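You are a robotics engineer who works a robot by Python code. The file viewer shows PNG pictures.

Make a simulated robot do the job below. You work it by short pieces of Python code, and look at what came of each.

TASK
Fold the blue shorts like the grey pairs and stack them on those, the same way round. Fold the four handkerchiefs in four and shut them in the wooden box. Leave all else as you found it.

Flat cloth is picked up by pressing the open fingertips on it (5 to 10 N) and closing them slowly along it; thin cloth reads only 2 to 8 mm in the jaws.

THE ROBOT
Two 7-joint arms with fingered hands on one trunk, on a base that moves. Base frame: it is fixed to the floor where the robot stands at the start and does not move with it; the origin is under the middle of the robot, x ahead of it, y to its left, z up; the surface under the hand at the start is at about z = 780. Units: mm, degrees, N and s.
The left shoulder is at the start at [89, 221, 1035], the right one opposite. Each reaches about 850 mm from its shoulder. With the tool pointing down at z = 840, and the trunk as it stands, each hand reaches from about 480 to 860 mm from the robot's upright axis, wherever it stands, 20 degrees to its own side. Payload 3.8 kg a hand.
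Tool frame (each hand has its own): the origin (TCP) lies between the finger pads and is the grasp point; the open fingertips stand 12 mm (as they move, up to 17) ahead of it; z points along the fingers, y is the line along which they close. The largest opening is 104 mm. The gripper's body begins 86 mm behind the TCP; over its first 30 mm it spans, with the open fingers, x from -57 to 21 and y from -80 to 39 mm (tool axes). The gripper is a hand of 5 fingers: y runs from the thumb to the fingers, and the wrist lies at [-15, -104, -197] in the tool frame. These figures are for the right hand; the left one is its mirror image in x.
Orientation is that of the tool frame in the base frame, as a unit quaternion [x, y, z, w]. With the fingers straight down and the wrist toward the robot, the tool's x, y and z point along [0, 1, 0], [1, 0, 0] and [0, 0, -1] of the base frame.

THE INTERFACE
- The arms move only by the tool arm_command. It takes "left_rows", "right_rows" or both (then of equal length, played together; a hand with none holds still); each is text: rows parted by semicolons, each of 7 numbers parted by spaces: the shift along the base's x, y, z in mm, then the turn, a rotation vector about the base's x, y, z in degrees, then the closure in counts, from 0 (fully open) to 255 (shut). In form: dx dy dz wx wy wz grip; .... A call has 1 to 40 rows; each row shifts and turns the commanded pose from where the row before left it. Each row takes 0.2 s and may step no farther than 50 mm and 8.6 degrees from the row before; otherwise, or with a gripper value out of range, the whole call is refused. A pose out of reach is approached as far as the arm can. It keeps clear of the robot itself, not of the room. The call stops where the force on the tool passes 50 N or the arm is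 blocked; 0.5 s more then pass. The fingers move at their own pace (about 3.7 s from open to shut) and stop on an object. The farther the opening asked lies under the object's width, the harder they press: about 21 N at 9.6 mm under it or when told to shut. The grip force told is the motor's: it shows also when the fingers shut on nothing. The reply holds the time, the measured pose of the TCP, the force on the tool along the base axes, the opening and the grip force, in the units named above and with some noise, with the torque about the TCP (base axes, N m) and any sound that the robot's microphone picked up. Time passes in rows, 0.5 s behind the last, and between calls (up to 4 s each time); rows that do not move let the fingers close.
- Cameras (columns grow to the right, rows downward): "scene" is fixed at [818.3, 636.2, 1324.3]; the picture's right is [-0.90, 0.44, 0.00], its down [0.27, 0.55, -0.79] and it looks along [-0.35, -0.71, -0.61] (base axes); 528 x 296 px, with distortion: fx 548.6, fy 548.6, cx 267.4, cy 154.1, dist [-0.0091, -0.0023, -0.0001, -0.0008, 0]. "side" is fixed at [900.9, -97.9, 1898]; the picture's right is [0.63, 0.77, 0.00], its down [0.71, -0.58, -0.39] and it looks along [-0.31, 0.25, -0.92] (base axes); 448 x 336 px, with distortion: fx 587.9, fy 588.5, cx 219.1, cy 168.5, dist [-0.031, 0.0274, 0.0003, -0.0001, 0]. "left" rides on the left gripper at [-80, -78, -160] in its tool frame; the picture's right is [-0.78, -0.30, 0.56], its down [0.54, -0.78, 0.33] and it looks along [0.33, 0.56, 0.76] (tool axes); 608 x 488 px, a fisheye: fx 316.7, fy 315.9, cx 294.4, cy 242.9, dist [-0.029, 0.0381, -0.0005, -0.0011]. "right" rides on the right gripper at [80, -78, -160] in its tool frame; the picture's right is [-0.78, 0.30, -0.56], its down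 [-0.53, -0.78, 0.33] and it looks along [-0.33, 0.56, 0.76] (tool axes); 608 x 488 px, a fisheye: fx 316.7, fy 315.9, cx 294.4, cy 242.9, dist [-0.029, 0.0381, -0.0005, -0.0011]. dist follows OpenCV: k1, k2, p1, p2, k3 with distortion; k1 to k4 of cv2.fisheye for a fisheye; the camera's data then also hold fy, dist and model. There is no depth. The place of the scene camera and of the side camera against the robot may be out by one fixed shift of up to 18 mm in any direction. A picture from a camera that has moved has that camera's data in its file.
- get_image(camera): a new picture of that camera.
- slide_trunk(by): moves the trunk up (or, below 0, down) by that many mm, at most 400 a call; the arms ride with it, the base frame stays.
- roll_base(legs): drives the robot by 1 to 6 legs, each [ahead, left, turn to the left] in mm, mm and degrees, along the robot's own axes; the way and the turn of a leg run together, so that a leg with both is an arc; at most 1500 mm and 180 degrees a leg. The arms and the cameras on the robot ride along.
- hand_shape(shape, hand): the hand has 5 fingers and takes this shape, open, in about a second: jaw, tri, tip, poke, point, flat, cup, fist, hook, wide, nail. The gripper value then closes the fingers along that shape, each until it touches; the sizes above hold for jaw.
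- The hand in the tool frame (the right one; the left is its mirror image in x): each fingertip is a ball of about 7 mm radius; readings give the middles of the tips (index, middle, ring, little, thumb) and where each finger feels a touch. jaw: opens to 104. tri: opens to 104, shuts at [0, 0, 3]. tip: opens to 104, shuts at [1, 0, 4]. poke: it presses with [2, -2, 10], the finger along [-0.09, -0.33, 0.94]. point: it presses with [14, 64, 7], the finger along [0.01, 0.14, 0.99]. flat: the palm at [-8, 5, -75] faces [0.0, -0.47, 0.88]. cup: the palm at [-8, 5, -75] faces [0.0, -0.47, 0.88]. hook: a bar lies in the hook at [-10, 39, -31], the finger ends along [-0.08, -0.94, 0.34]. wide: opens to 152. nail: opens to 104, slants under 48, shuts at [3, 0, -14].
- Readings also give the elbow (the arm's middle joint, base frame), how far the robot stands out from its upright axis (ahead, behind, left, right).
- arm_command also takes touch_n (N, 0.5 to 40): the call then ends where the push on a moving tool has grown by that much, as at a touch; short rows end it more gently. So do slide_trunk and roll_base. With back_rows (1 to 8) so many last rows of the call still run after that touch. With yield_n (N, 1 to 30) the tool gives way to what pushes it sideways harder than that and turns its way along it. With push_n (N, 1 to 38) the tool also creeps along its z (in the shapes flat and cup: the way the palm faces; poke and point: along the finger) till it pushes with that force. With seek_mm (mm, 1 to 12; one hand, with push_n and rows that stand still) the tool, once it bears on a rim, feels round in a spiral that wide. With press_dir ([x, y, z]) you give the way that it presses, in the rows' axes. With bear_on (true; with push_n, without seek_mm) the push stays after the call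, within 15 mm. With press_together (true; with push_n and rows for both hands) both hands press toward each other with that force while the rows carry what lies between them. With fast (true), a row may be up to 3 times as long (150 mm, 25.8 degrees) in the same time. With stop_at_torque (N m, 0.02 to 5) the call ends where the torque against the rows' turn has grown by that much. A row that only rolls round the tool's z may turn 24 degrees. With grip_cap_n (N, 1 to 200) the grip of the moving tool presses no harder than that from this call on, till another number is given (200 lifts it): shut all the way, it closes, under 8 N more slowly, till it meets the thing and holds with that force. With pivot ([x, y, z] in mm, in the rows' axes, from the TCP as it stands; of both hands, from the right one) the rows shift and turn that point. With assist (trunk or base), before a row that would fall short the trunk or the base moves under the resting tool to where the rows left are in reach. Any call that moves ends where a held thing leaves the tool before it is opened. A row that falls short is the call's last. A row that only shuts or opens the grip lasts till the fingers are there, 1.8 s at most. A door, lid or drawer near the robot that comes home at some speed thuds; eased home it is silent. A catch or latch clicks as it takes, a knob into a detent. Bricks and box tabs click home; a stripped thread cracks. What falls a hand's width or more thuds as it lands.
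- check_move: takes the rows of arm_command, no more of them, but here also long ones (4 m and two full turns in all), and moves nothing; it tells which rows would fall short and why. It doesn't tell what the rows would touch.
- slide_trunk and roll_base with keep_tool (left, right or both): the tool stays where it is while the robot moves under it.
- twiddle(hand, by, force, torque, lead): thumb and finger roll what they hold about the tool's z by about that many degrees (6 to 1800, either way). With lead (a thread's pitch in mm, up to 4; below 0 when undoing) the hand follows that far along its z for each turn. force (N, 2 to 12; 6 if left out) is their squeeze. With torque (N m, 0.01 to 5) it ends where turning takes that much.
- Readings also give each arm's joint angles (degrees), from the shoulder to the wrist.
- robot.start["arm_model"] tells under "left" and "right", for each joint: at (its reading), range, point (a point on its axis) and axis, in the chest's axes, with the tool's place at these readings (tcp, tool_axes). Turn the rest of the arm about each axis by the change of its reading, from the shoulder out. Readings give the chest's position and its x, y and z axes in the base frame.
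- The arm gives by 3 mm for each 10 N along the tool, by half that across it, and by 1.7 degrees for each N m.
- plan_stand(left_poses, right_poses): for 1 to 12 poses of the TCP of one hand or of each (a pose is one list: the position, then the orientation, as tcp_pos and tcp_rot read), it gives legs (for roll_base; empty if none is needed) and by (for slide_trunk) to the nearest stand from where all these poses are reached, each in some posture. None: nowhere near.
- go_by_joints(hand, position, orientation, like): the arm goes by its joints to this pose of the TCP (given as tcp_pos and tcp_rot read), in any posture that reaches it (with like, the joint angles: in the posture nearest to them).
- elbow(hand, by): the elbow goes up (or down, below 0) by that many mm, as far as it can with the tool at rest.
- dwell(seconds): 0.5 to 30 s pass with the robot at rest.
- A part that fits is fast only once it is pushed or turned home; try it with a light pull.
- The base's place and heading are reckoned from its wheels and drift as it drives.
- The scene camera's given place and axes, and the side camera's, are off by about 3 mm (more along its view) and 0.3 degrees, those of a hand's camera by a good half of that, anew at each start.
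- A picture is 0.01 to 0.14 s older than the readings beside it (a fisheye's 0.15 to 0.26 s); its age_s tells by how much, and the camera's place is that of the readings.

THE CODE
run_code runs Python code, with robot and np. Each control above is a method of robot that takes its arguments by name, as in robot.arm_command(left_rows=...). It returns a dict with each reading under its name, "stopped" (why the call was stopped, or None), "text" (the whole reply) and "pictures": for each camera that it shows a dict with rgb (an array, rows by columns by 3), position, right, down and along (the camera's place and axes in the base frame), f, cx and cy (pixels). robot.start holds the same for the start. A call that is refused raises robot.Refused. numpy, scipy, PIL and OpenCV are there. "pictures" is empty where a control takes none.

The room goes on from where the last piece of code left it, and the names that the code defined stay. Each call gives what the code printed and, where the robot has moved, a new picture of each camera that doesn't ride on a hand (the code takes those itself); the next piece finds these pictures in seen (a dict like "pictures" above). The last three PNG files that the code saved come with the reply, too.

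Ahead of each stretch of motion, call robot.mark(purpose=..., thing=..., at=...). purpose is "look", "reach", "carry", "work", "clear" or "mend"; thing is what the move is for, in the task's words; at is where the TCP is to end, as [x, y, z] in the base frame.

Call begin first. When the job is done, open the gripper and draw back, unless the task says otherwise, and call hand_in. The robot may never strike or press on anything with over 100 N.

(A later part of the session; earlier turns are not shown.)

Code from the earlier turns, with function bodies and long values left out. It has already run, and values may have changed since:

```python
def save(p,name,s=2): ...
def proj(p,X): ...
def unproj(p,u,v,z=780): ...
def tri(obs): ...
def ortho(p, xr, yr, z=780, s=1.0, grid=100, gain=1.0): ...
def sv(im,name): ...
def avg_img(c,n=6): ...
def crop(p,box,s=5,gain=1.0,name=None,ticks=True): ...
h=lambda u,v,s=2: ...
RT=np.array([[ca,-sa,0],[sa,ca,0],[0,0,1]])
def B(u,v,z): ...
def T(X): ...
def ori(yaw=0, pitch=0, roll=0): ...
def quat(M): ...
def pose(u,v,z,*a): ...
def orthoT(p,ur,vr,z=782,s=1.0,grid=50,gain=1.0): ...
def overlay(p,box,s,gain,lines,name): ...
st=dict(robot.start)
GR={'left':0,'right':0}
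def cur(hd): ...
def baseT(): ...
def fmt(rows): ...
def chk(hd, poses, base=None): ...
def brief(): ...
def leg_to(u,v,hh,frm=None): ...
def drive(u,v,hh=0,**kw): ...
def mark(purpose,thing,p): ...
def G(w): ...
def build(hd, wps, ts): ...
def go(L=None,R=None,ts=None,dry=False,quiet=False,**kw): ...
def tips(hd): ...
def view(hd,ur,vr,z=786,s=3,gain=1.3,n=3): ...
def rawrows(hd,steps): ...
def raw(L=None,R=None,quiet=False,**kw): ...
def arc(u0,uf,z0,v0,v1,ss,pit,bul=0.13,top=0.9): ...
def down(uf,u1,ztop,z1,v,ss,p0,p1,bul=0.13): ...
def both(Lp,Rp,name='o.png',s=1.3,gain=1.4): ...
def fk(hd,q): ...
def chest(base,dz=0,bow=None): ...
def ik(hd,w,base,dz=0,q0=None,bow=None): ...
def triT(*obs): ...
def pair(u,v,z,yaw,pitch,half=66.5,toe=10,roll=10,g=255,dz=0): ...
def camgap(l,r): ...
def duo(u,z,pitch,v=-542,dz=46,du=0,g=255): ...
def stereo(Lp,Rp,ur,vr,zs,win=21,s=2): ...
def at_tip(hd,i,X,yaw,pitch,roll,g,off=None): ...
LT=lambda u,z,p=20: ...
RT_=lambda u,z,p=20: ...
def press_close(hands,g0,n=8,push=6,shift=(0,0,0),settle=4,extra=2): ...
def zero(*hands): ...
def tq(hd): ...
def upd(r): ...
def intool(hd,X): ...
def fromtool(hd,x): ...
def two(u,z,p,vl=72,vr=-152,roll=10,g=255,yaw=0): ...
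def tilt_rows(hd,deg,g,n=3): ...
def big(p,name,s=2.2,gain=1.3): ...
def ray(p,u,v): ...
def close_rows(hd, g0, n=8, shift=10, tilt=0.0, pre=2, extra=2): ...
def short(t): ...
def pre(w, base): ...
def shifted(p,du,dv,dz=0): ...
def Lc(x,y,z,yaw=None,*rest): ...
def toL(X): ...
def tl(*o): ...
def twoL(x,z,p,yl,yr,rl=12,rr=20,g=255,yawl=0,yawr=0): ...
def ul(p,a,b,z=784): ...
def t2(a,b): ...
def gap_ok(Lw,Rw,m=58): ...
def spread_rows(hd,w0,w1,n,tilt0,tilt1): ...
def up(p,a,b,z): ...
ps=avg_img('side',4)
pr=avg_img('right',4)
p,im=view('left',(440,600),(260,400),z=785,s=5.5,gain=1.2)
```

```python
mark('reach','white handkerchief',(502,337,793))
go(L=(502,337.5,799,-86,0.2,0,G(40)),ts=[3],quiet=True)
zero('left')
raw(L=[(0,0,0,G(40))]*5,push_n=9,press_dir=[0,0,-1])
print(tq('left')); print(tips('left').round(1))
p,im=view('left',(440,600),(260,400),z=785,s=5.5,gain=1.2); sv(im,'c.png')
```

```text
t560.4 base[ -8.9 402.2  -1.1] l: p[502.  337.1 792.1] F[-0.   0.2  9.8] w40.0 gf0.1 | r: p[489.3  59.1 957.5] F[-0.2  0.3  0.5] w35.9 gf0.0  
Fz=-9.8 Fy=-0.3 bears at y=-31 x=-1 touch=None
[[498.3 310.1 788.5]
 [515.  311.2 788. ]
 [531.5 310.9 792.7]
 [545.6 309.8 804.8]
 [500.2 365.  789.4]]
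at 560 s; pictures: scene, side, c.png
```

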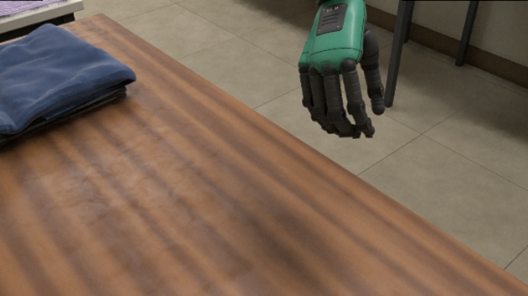

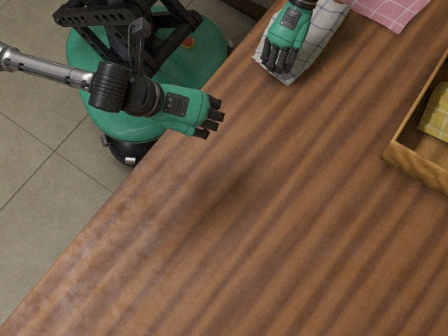

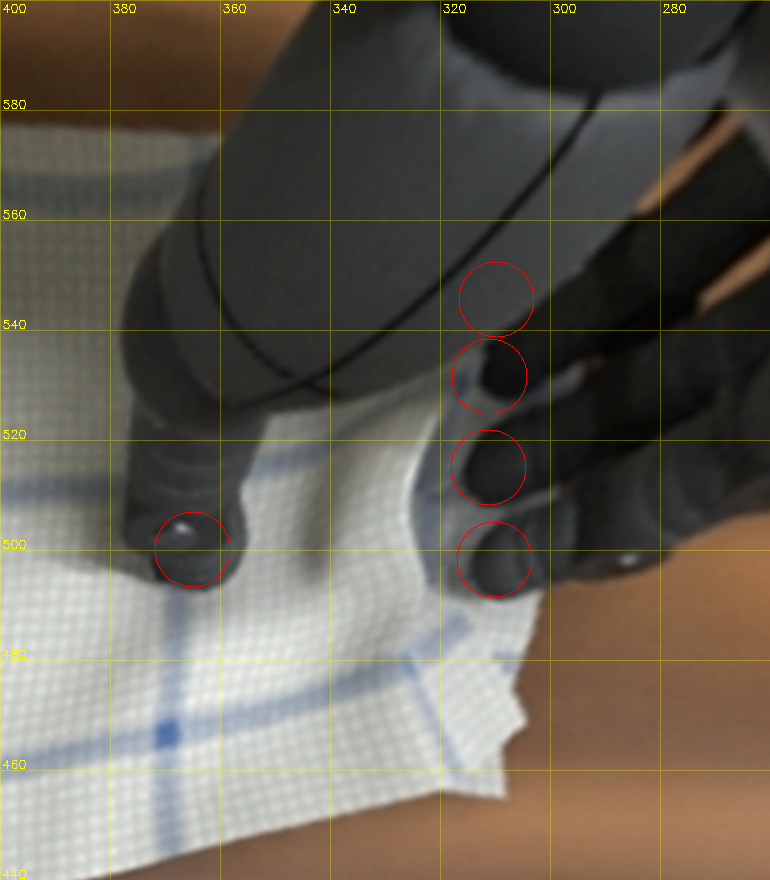

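```python
def tilt_rows(hd,t,g,n=3):
    p,M=cur(hd); y=M[:,1].copy(); y[2]=0; y/=np.linalg.norm(y); ax=np.cross(y,[0,0,1.])
    return [[0,0,0]+list(RT@ax*t)+[g]]+[[0,0,0,0,0,0,g]]*(n-1)
upd(robot.arm_command(left_rows=fmt(tilt_rows('left',-1.0,G(40),4)),push_n=9,press_dir=[0,0,-1])); brief()
print(tq('left')); print(tips('left').round(1))
```

```text
t561.4 base[ -8.9 402.2  -1.1] l: p[502.2 336.6 792. ] F[-0.2  0.3  9. ] w39.7 gf0.1 | r: p[489.5  59.  957.7] F[-0.3  0.3  0.5] w35.9 gf0.0  
Fz=-9.0 Fy=-0.4 bears at y=-11 x=8 touch=None
[[498.5 309.7 788.1]
 [515.2 310.8 787.5]
 [531.8 310.5 792. ]
 [545.9 309.2 804.1]
 [500.3 364.6 789.7]]
at 561 s; pictures: scene, side
```

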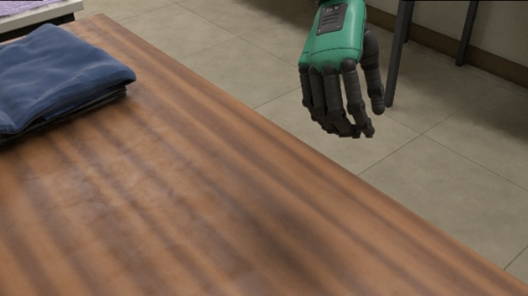

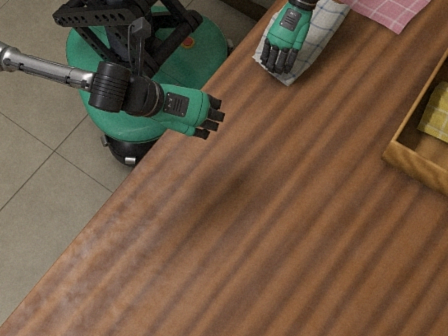

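```python
mark('work','white handkerchief',(502,357,793))
rows=close_rows('left',G(40),n=10,shift=20,tilt=-0.2,pre=1,extra=2)
upd(robot.arm_command(left_rows=fmt(rows),push_n=9,press_dir=[0,0,-1])); GR['left']=255; brief(); print(tq('left')); print(np.round(st['left_fingertips'],1))
p=avg_img('left',2); crop(p,(200,170,420,400),4,1.2,'c.png')
pr=avg_img('right',3); crop(pr,(0,60,200,260),4,1.2,'b.png')
```

```text
t564.5 base[ -8.9 402.2  -1.1] l: p[496.4 354.8 791.5] F[ 2.2 -1.8  9.3] w7.0 gf20.5 | r: p[489.8  58.9 957.5] F[-0.2  0.4  0.4] w35.9 gf0.0  
Fz=-9.3 Fy=1.9 bears at y=8 x=-15 touch=None
[[ -7.4  10.9   2.7]
 [ 10.9   9.    3. ]
 [ 26.7   7.2   0.1]
 [ 42.8   8.8 -11.6]
 [ -0.6  -1.1  -0.9]]
at 565 s; pictures: scene, side, c.png, b.png
```

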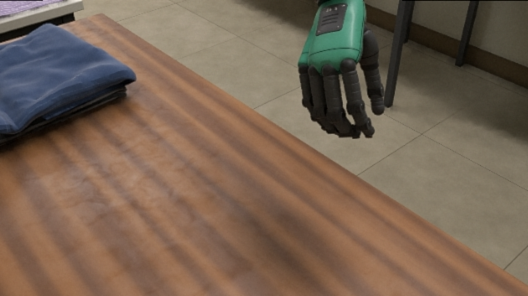

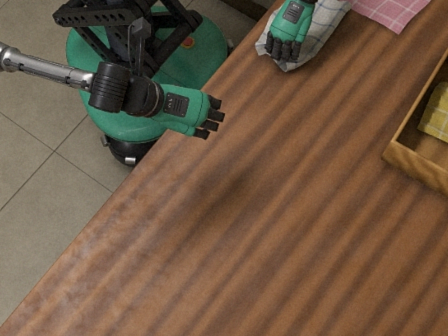

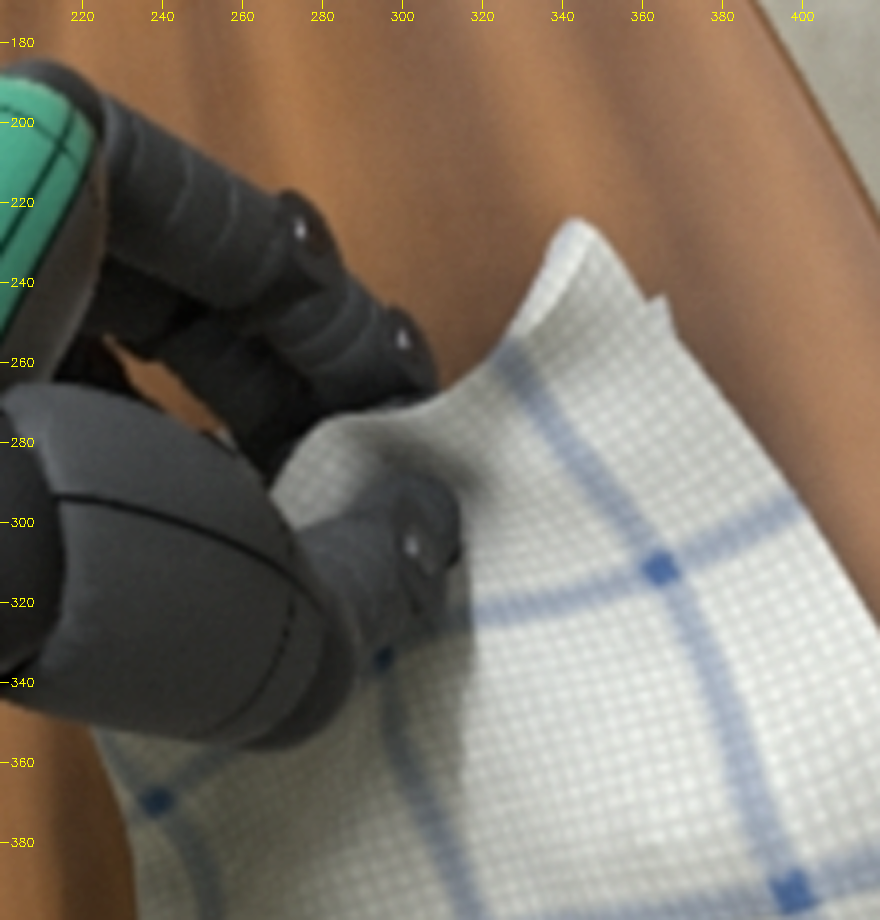

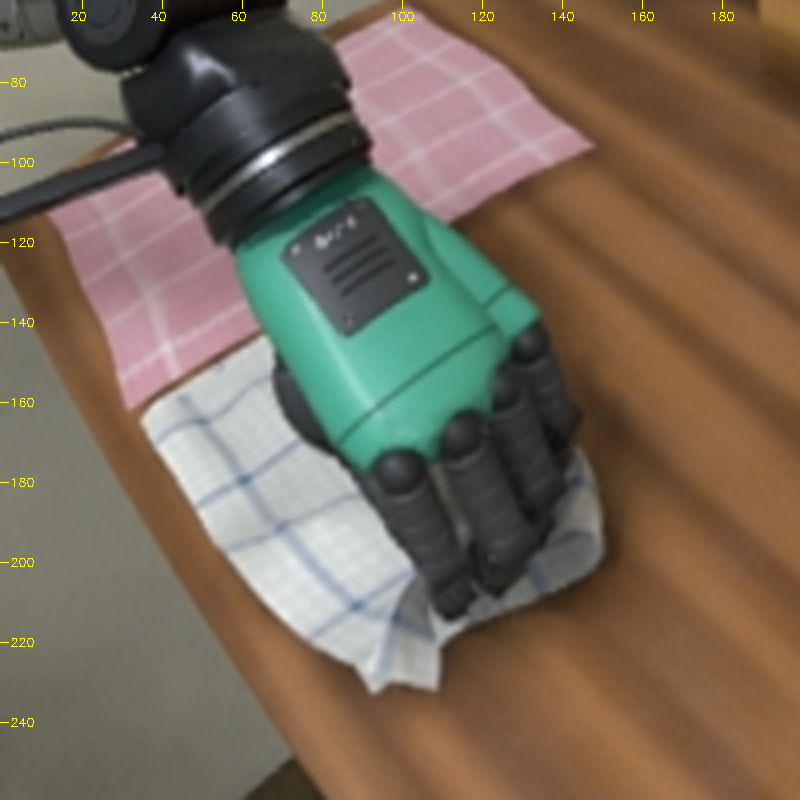

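```python
mark('carry','white handkerchief',(500,385,870))
go(L=[(497,358,815,-87,0,0,255),(500,385,870,-88,0,0,255)],ts=[3,8])
p=avg_img('left',2); big(p,'c.png',1.6,1.2)
pr=avg_img('right',3); crop(pr,(0,40,200,260),4,1.2,'b.png')
ps=avg_img('side',3); crop(ps,(230,0,370,110),7,1.1,'a.png')
print(np.round(st['left_fingertips'],1))
```

```text
t566.6 base[ -8.9 402.2  -1.1] l: p[499.2 387.6 864.8] F[ 0.1 -1.1  0.1] w6.5 gf21.0 | r: p[490.2  59.1 957.2] F[-0.1  0.2  0.4] w35.9 gf0.0  
[[ -5.7  11.1   4.7]
 [ 10.9   7.7   3. ]
 [ 26.7   6.   -0.1]
 [ 42.8   8.8 -11.6]
 [ -0.6  -1.1  -0.9]]
at 567 s; pictures: scene, side, c.png, b.png, a.png
```

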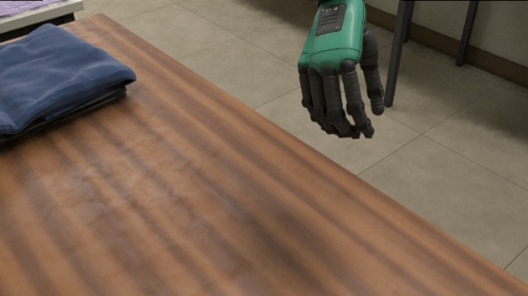

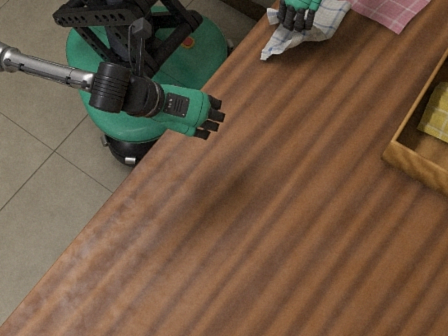

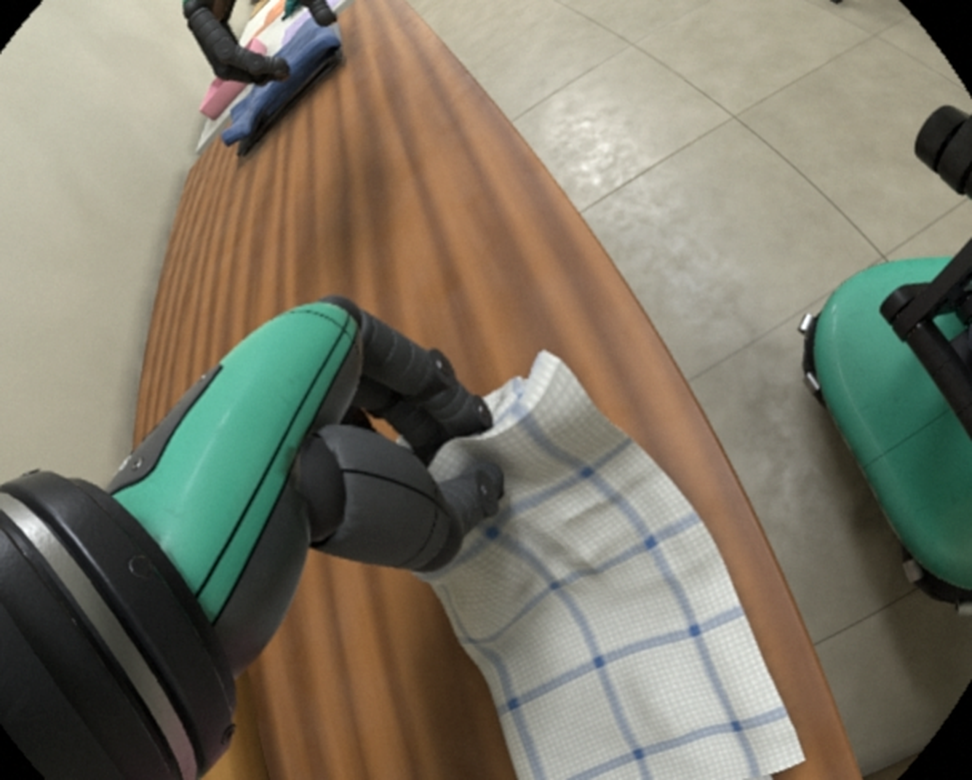

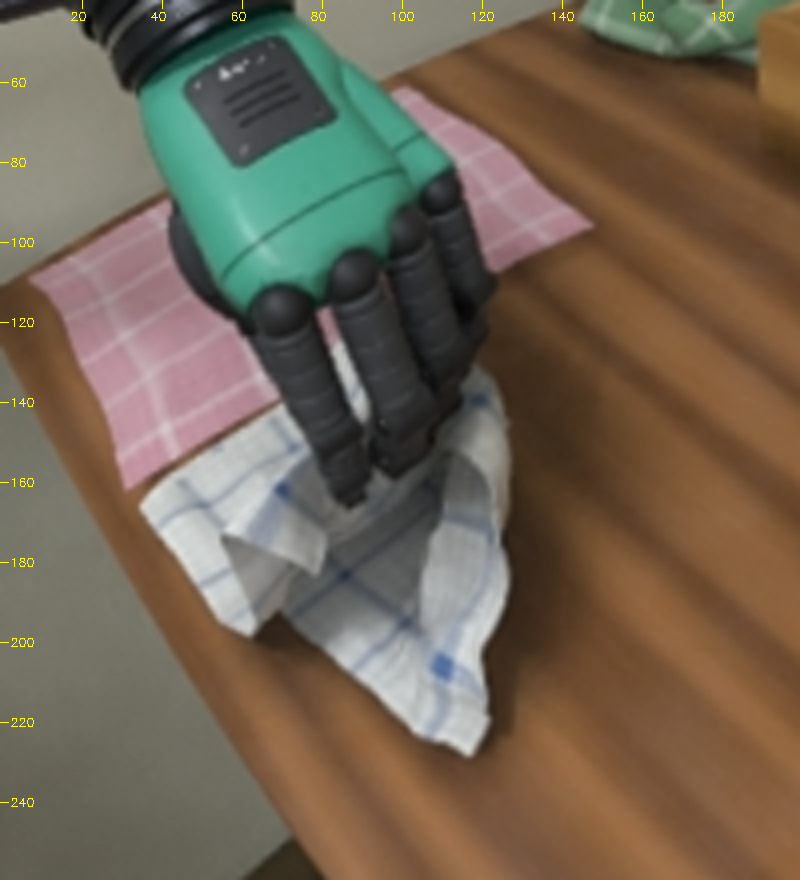

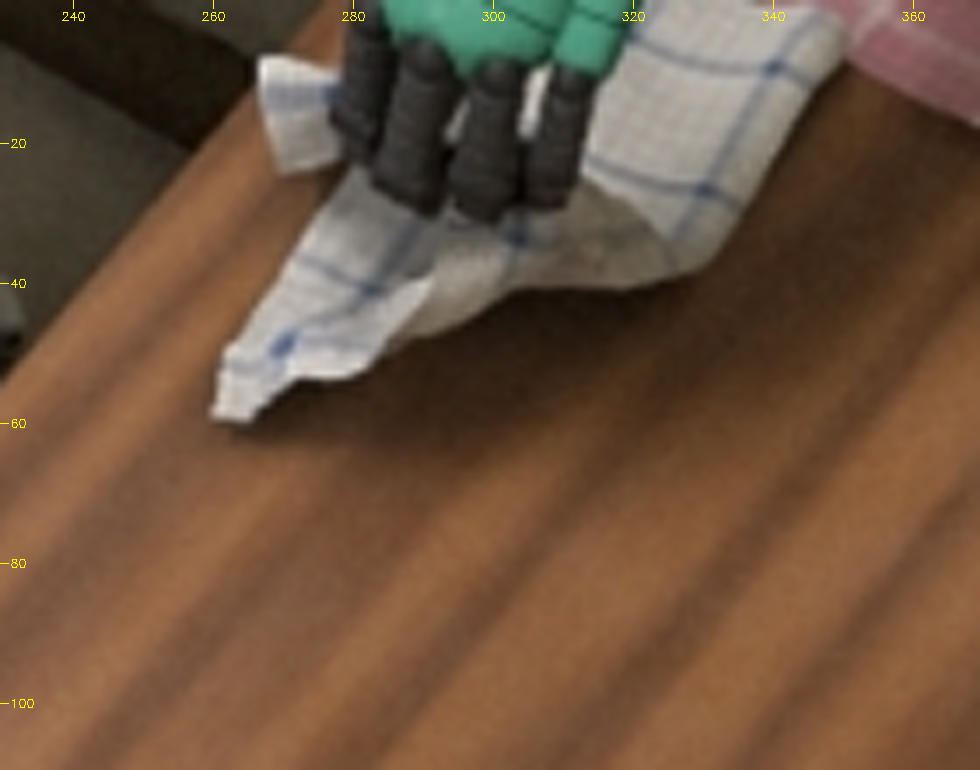

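```python
ps=avg_img('side',4); pr=avg_img('right',4); pl=avg_img('left',3)
sv(orthoT(shifted(ps,-6,-24),(400,640),(240,600),784,3,grid=20,gain=1.1),'a.png')
sv(orthoT(pr,(400,640),(240,600),786,3,grid=20,gain=1.1),'b.png')
sv(orthoT(pl,(400,640),(280,640),784,3,grid=20,gain=1.1),'c.png')
```

```text
at 567 s; pictures: a.png, b.png, c.png
```

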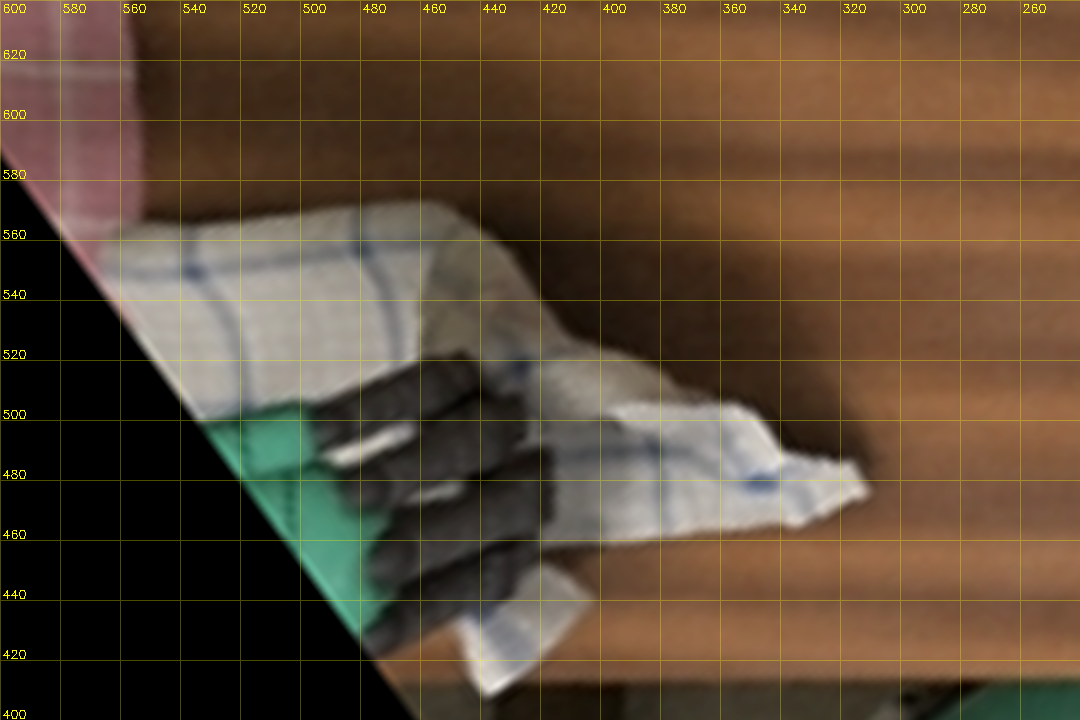

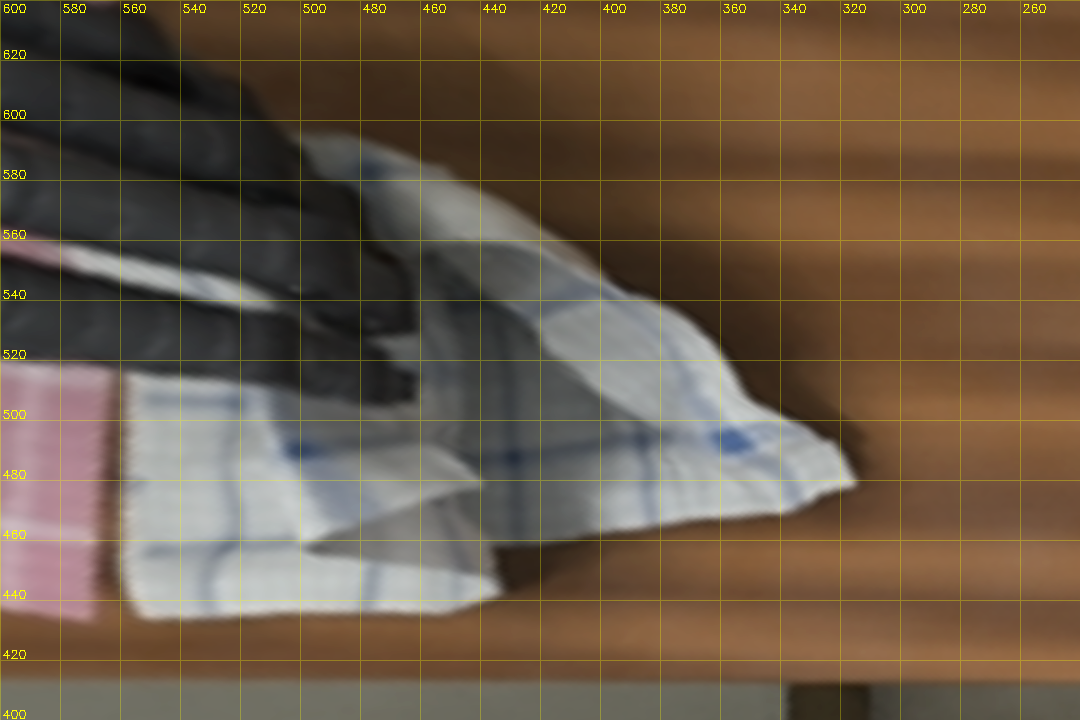

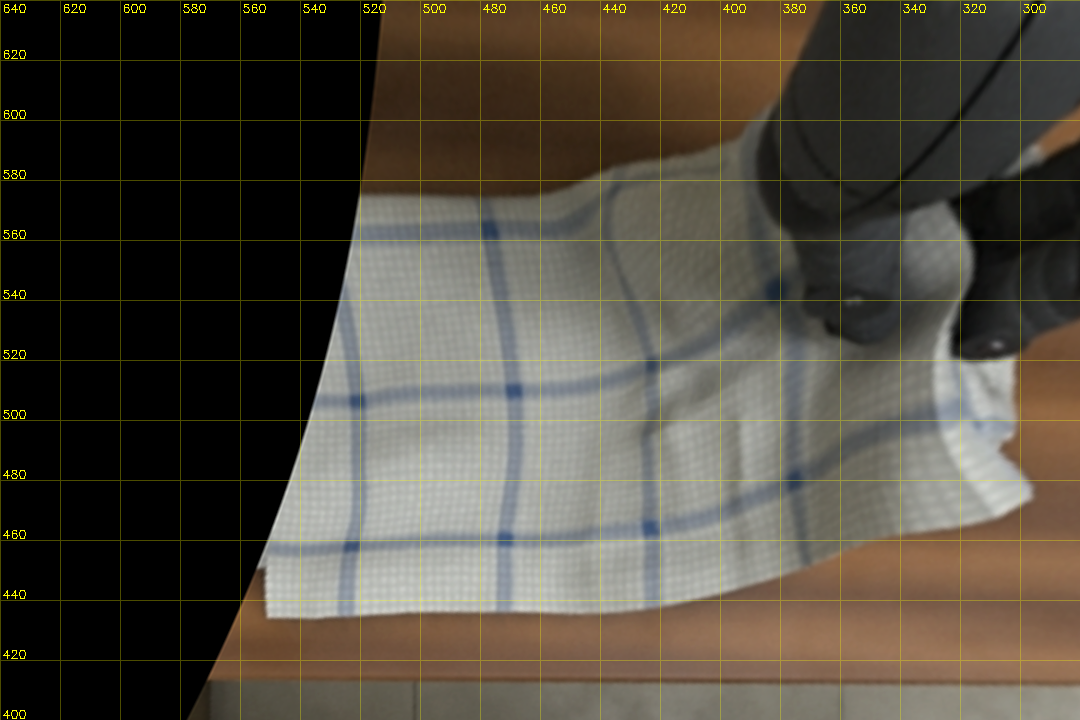

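```python
mark('mend','white handkerchief',(505,352,797))
go(L=[(520,362,838,-88,0,0,255),(522,353,812,-88,0,0,255),(505,352,797,-88,-2,0,255),(503,328,797,-88,-3,0,G(46)),(508,345,835,-80,0,0,G(75))],ts=[4,7,10,18,23])
p,im=view('left',(410,620),(250,520),z=786,s=3.5,gain=1.2); sv(im,'c.png')
ps=avg_img('side',4); pr=avg_img('right',4)
sv(orthoT(shifted(ps,-6,-24),(400,640),(240,600),784,3,grid=20,gain=1.1),'a.png')
crop(pr,(0,60,200,260),4,1.2,'b.png')
```

```text
t571.9 base[ -8.9 402.2  -1.1] l: p[508.4 344.4 835.1] F[-0.  -0.1 -0.4] w75.9 gf0.1 | r: p[490.2  59.1 957. ] F[-0.4  0.3  0.3] w35.9 gf0.0
at 572 s; pictures: scene, side, c.png, a.png, b.png
```

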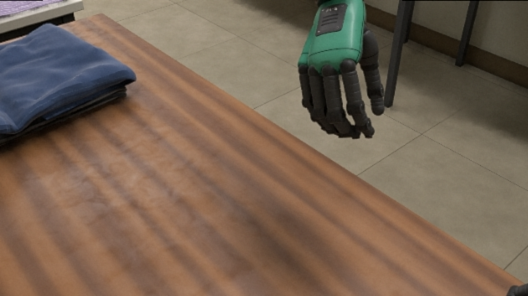

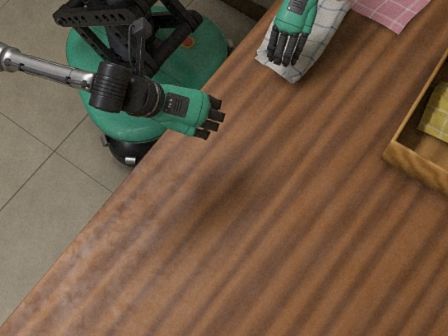

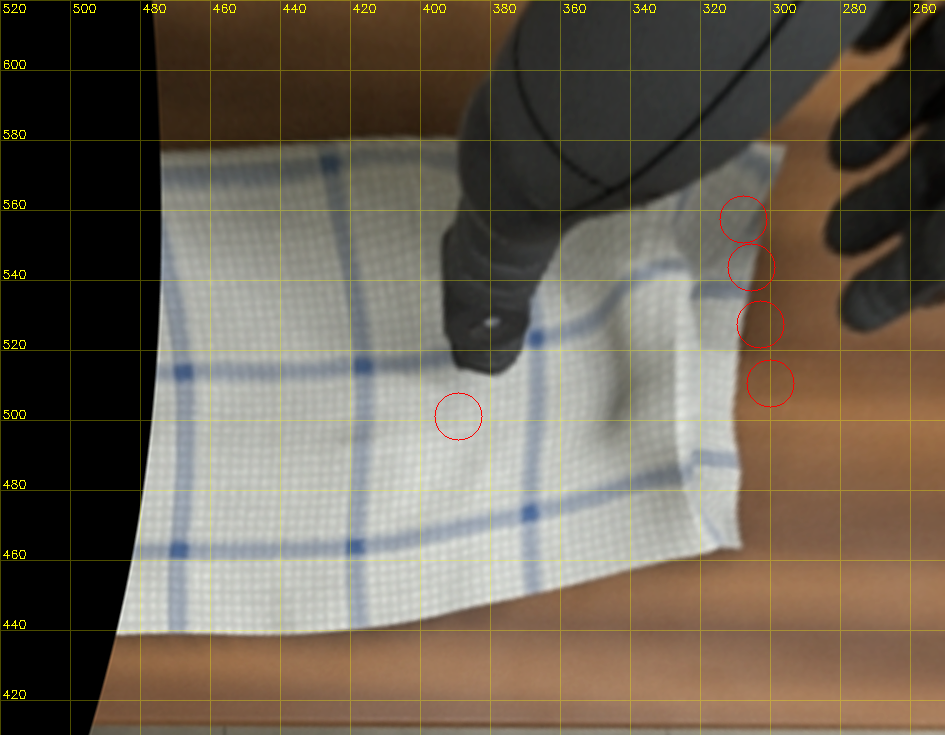

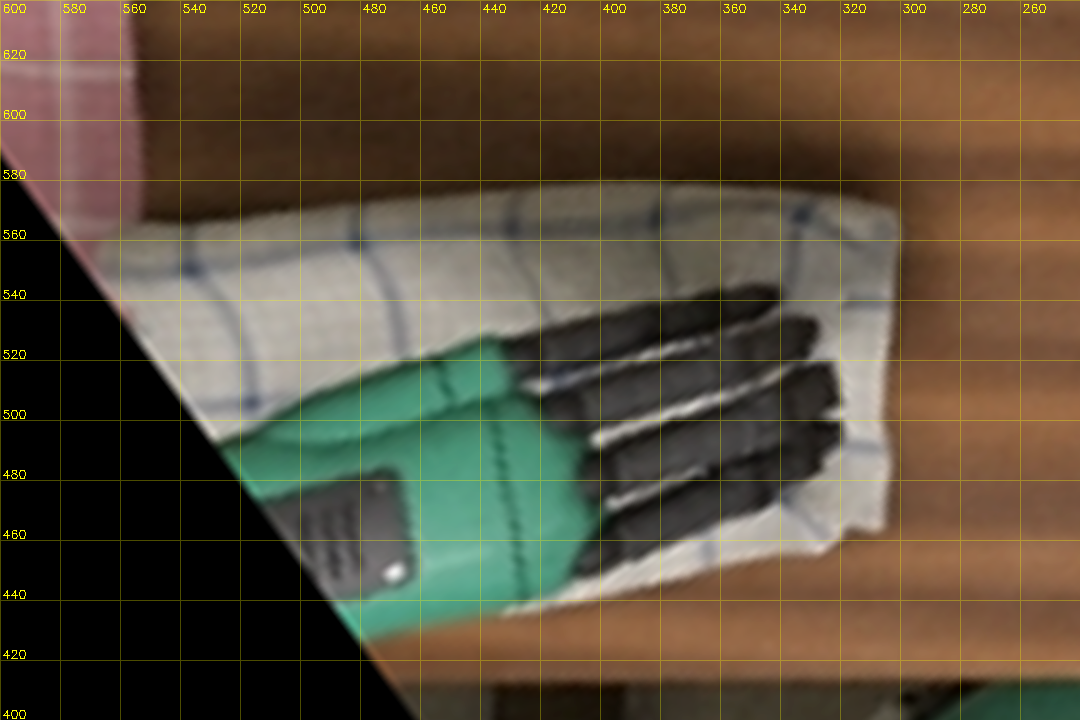

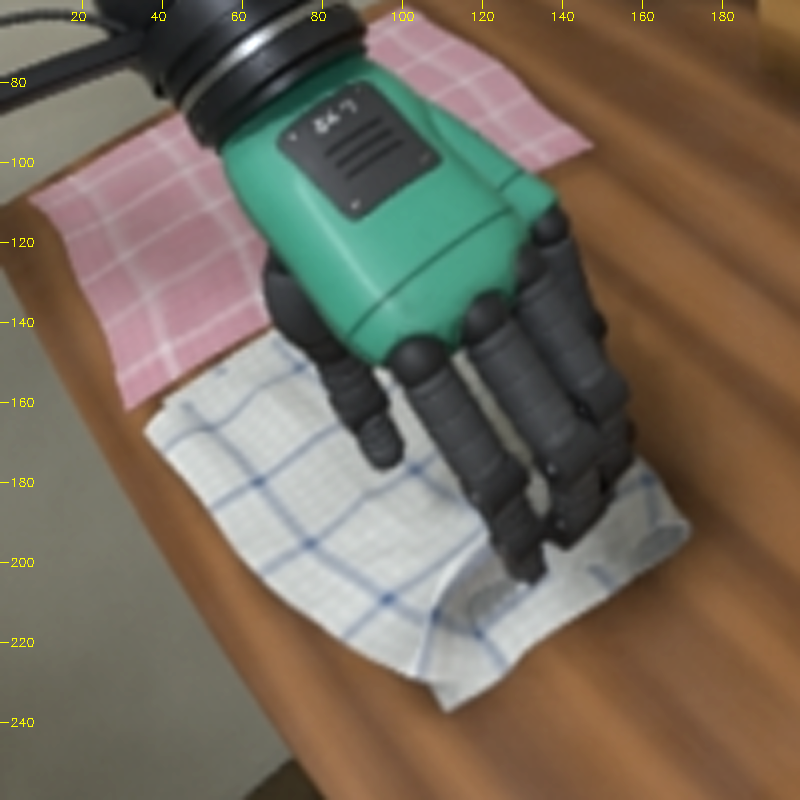

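```python
mark('reach','white handkerchief',(508,432,793))
go(L=[(508,410,828,-86,0.6,0,G(96)),(508,432,800,-89,0.6,0,G(96))],ts=[4,8],quiet=True)
zero('left')
raw(L=[(0,0,0,G(96))]*5,push_n=6,press_dir=[0,0,-1])
print(tq('left')); print(tips('left').round(1)); print(T(st['left_elbow']))
p,im=view('left',(410,620),(270,580),z=786,s=3,gain=1.2); sv(im,'c.png')
go(L=[(508,405,792,-75,0.6,0,G(96)),(503,385,792,0,0.6,0,G(96))],ts=[4,16],dry=True)
```

```text
t575.4 base[ -8.9 402.2  -1.1] l: p[508.2 431.9 791.4] F[ 0.3 -0.2  6.2] w95.6 gf0.1 | r: p[489.8  59.1 957.1] F[-0.1  0.3  0.4] w35.9 gf0.1  
Fz=-6.3 Fy=-0.0 bears at y=-9 x=9 touch=None
[[502.8 377.4 786.9]
 [520.1 376.9 788.2]
 [536.7 376.1 791. ]
 [551.5 378.7 809.6]
 [506.6 488.3 788.9]]
[ 277.4  759.6 1001. ]
left max step 8.2 6.3
every row is in reach
at 575 s; pictures: scene, side, c.png
```

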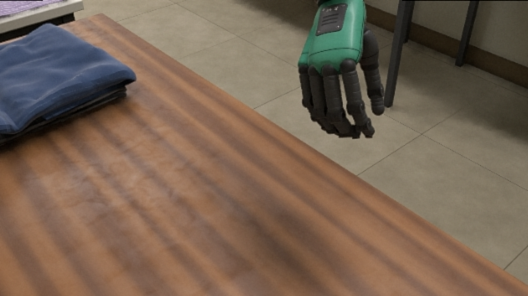

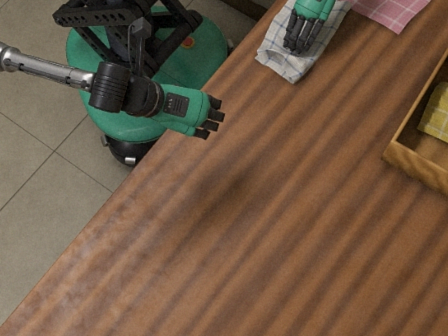

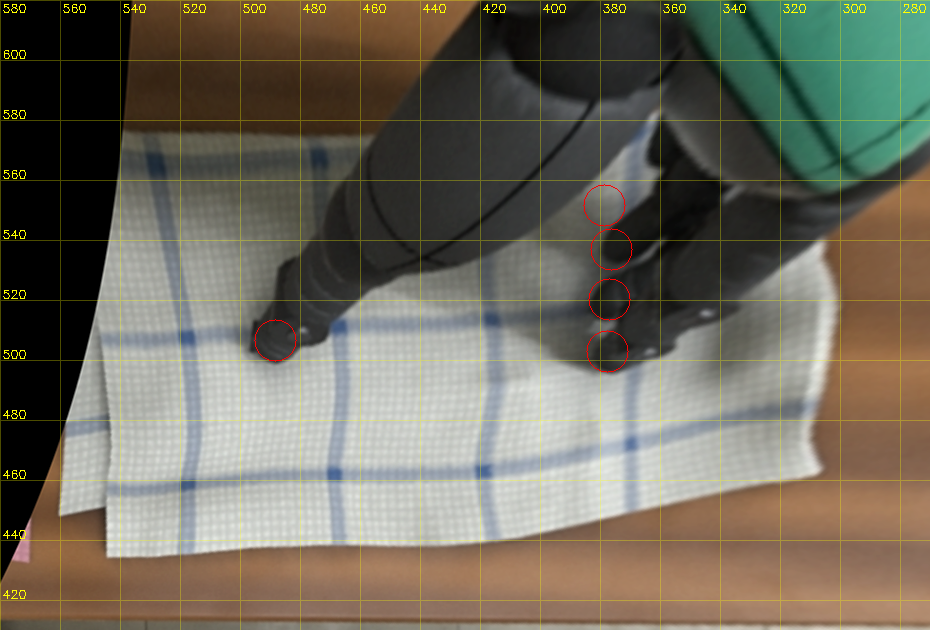

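```python
mark('work','white handkerchief',(498,380,791))
z=cur('left')[0][2]
go(L=[(512,402,z,-78,0.6,0,G(96)),(512,385,z,-40,0.6,0,G(96)),(498,380,z,0,0.6,0,G(96))],ts=[4,11,18],push_n=6,press_dir=[0,0,-1])
print(tq('left')); print(tips('left').round(1)); print(T(st['left_elbow']))
p,im=view('left',(340,660),(270,500),z=786,s=3,gain=1.2); sv(im,'c.png')
ps=avg_img('side',4); pr=avg_img('right',4)
sv(orthoT(shifted(ps,-6,-24),(340,660),(240,600),784,3,grid=20,gain=1.1),'a.png')
crop(pr,(0,60,220,300),4,1.2,'b.png')
```

```text
t579.5 base[ -8.9 402.2  -1.1] l: p[498.3 379.7 792.4] F[ 0.6 -0.4  7.2] w91.0 gf0.1 | r: p[489.7  59.2 957.4] F[-0.2  0.3  0.3] w35.9 gf0.1  
Fz=-7.3 Fy=0.6 bears at y=43 x=10 touch=None
[[552.7 372.8 788.6]
 [553.6 390.1 789.8]
 [554.9 406.7 792.5]
 [552.5 421.5 811.1]
 [446.2 379.6 787.2]]
[268.8 698.8 946.1]
at 580 s; pictures: scene, side, c.png, a.png, b.png
```

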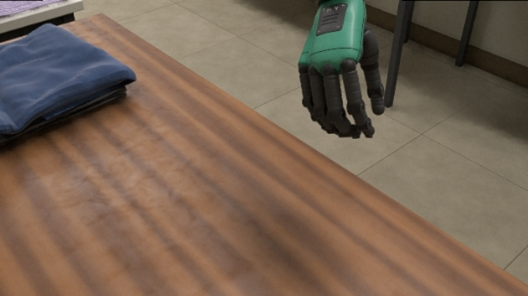

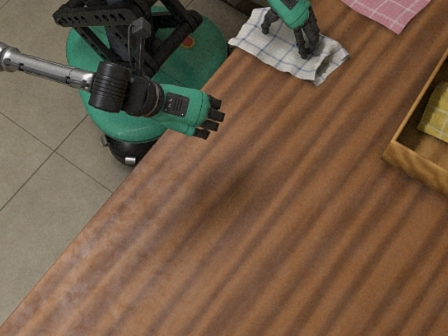

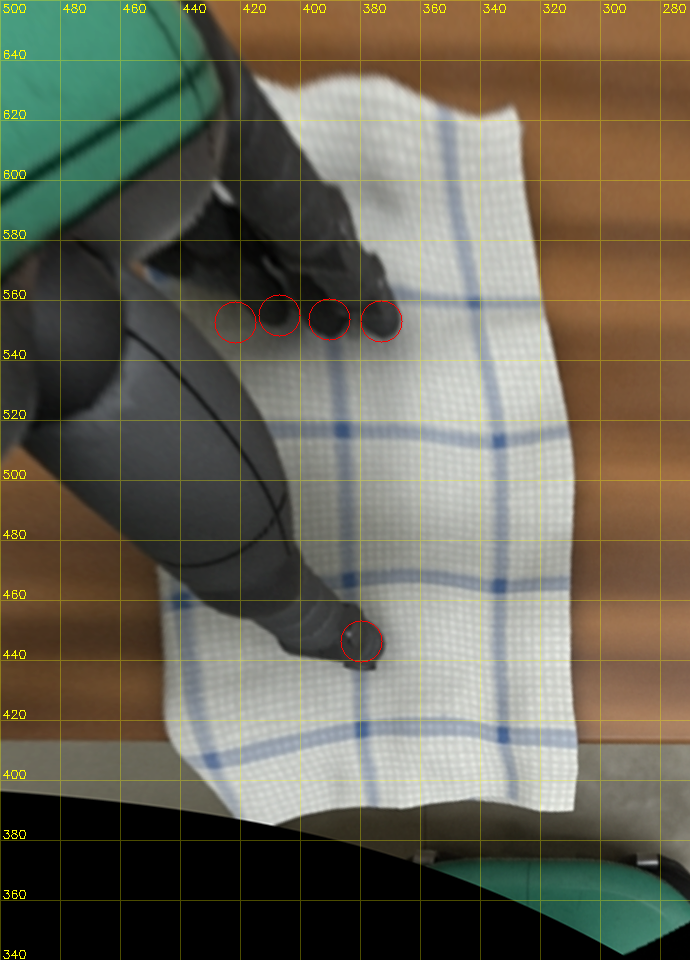

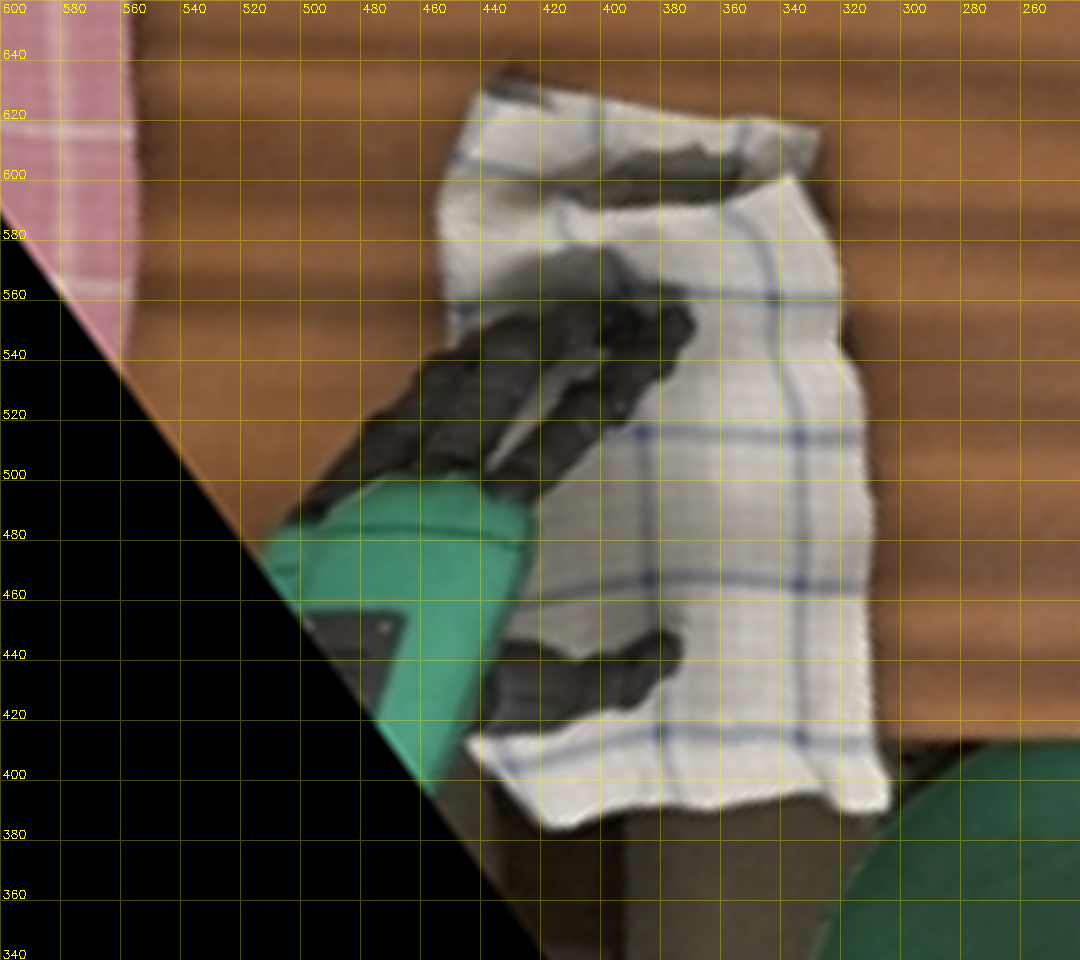

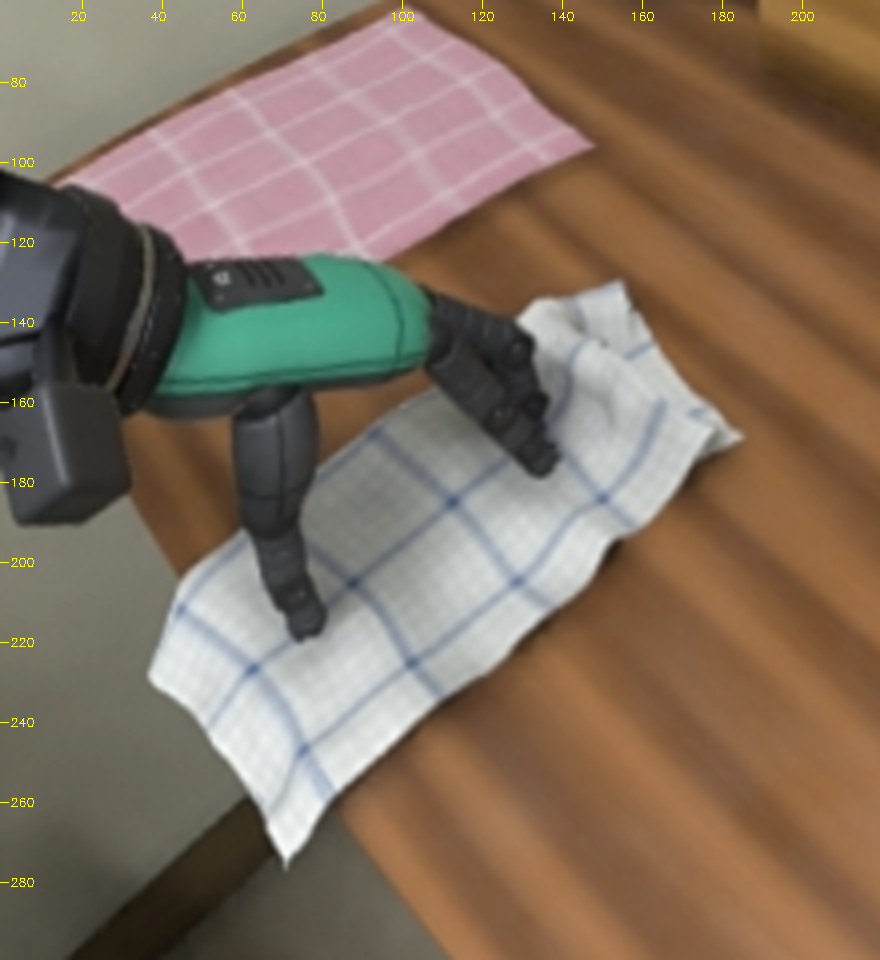

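```python
mark('work','white handkerchief',(490,380,792))
raw(L=[(-4,0,0,G(96))]*2,push_n=6,press_dir=[0,0,-1],quiet=True)
mark('reach','white handkerchief',(350,380,790))
go(L=[(486,380,822,0,4,0,G(90)),(450,380,845,0,20,0,G(80)),(390,380,832,0,42,0,G(68)),(350,380,790,0,60,0,G(60))],ts=[2,5,9,14])
print(tips('left').round(1)); print(T(st['left_elbow']))
pl=avg_img('left',3); big(pl,'c.png',1.8,1.3)
pr=avg_img('right',4); crop(pr,(0,100,220,340),4,1.2,'b.png')
ps=avg_img('side',4); sv(orthoT(shifted(ps,-6,-24),(340,660),(240,600),784,3,grid=20,gain=1.1),'a.png')
```

```text
t584.0 base[ -8.9 402.2  -1.1] l: p[348.6 380.7 786.2] F[-0.4  0.  -2.4] w61.0 gf0.0 | r: p[490.3  59.1 957. ] F[-0.2  0.4  0.3] w35.9 gf0.0  
[[370.4 374.9 815.8]
 [370.9 392.1 815.8]
 [368.3 407.7 819.3]
 [358.8 423.5 825.7]
 [332.1 380.4 752.4]]
[180.6 709.3 879. ]
at 584 s; pictures: scene, side, c.png, b.png, a.png
```

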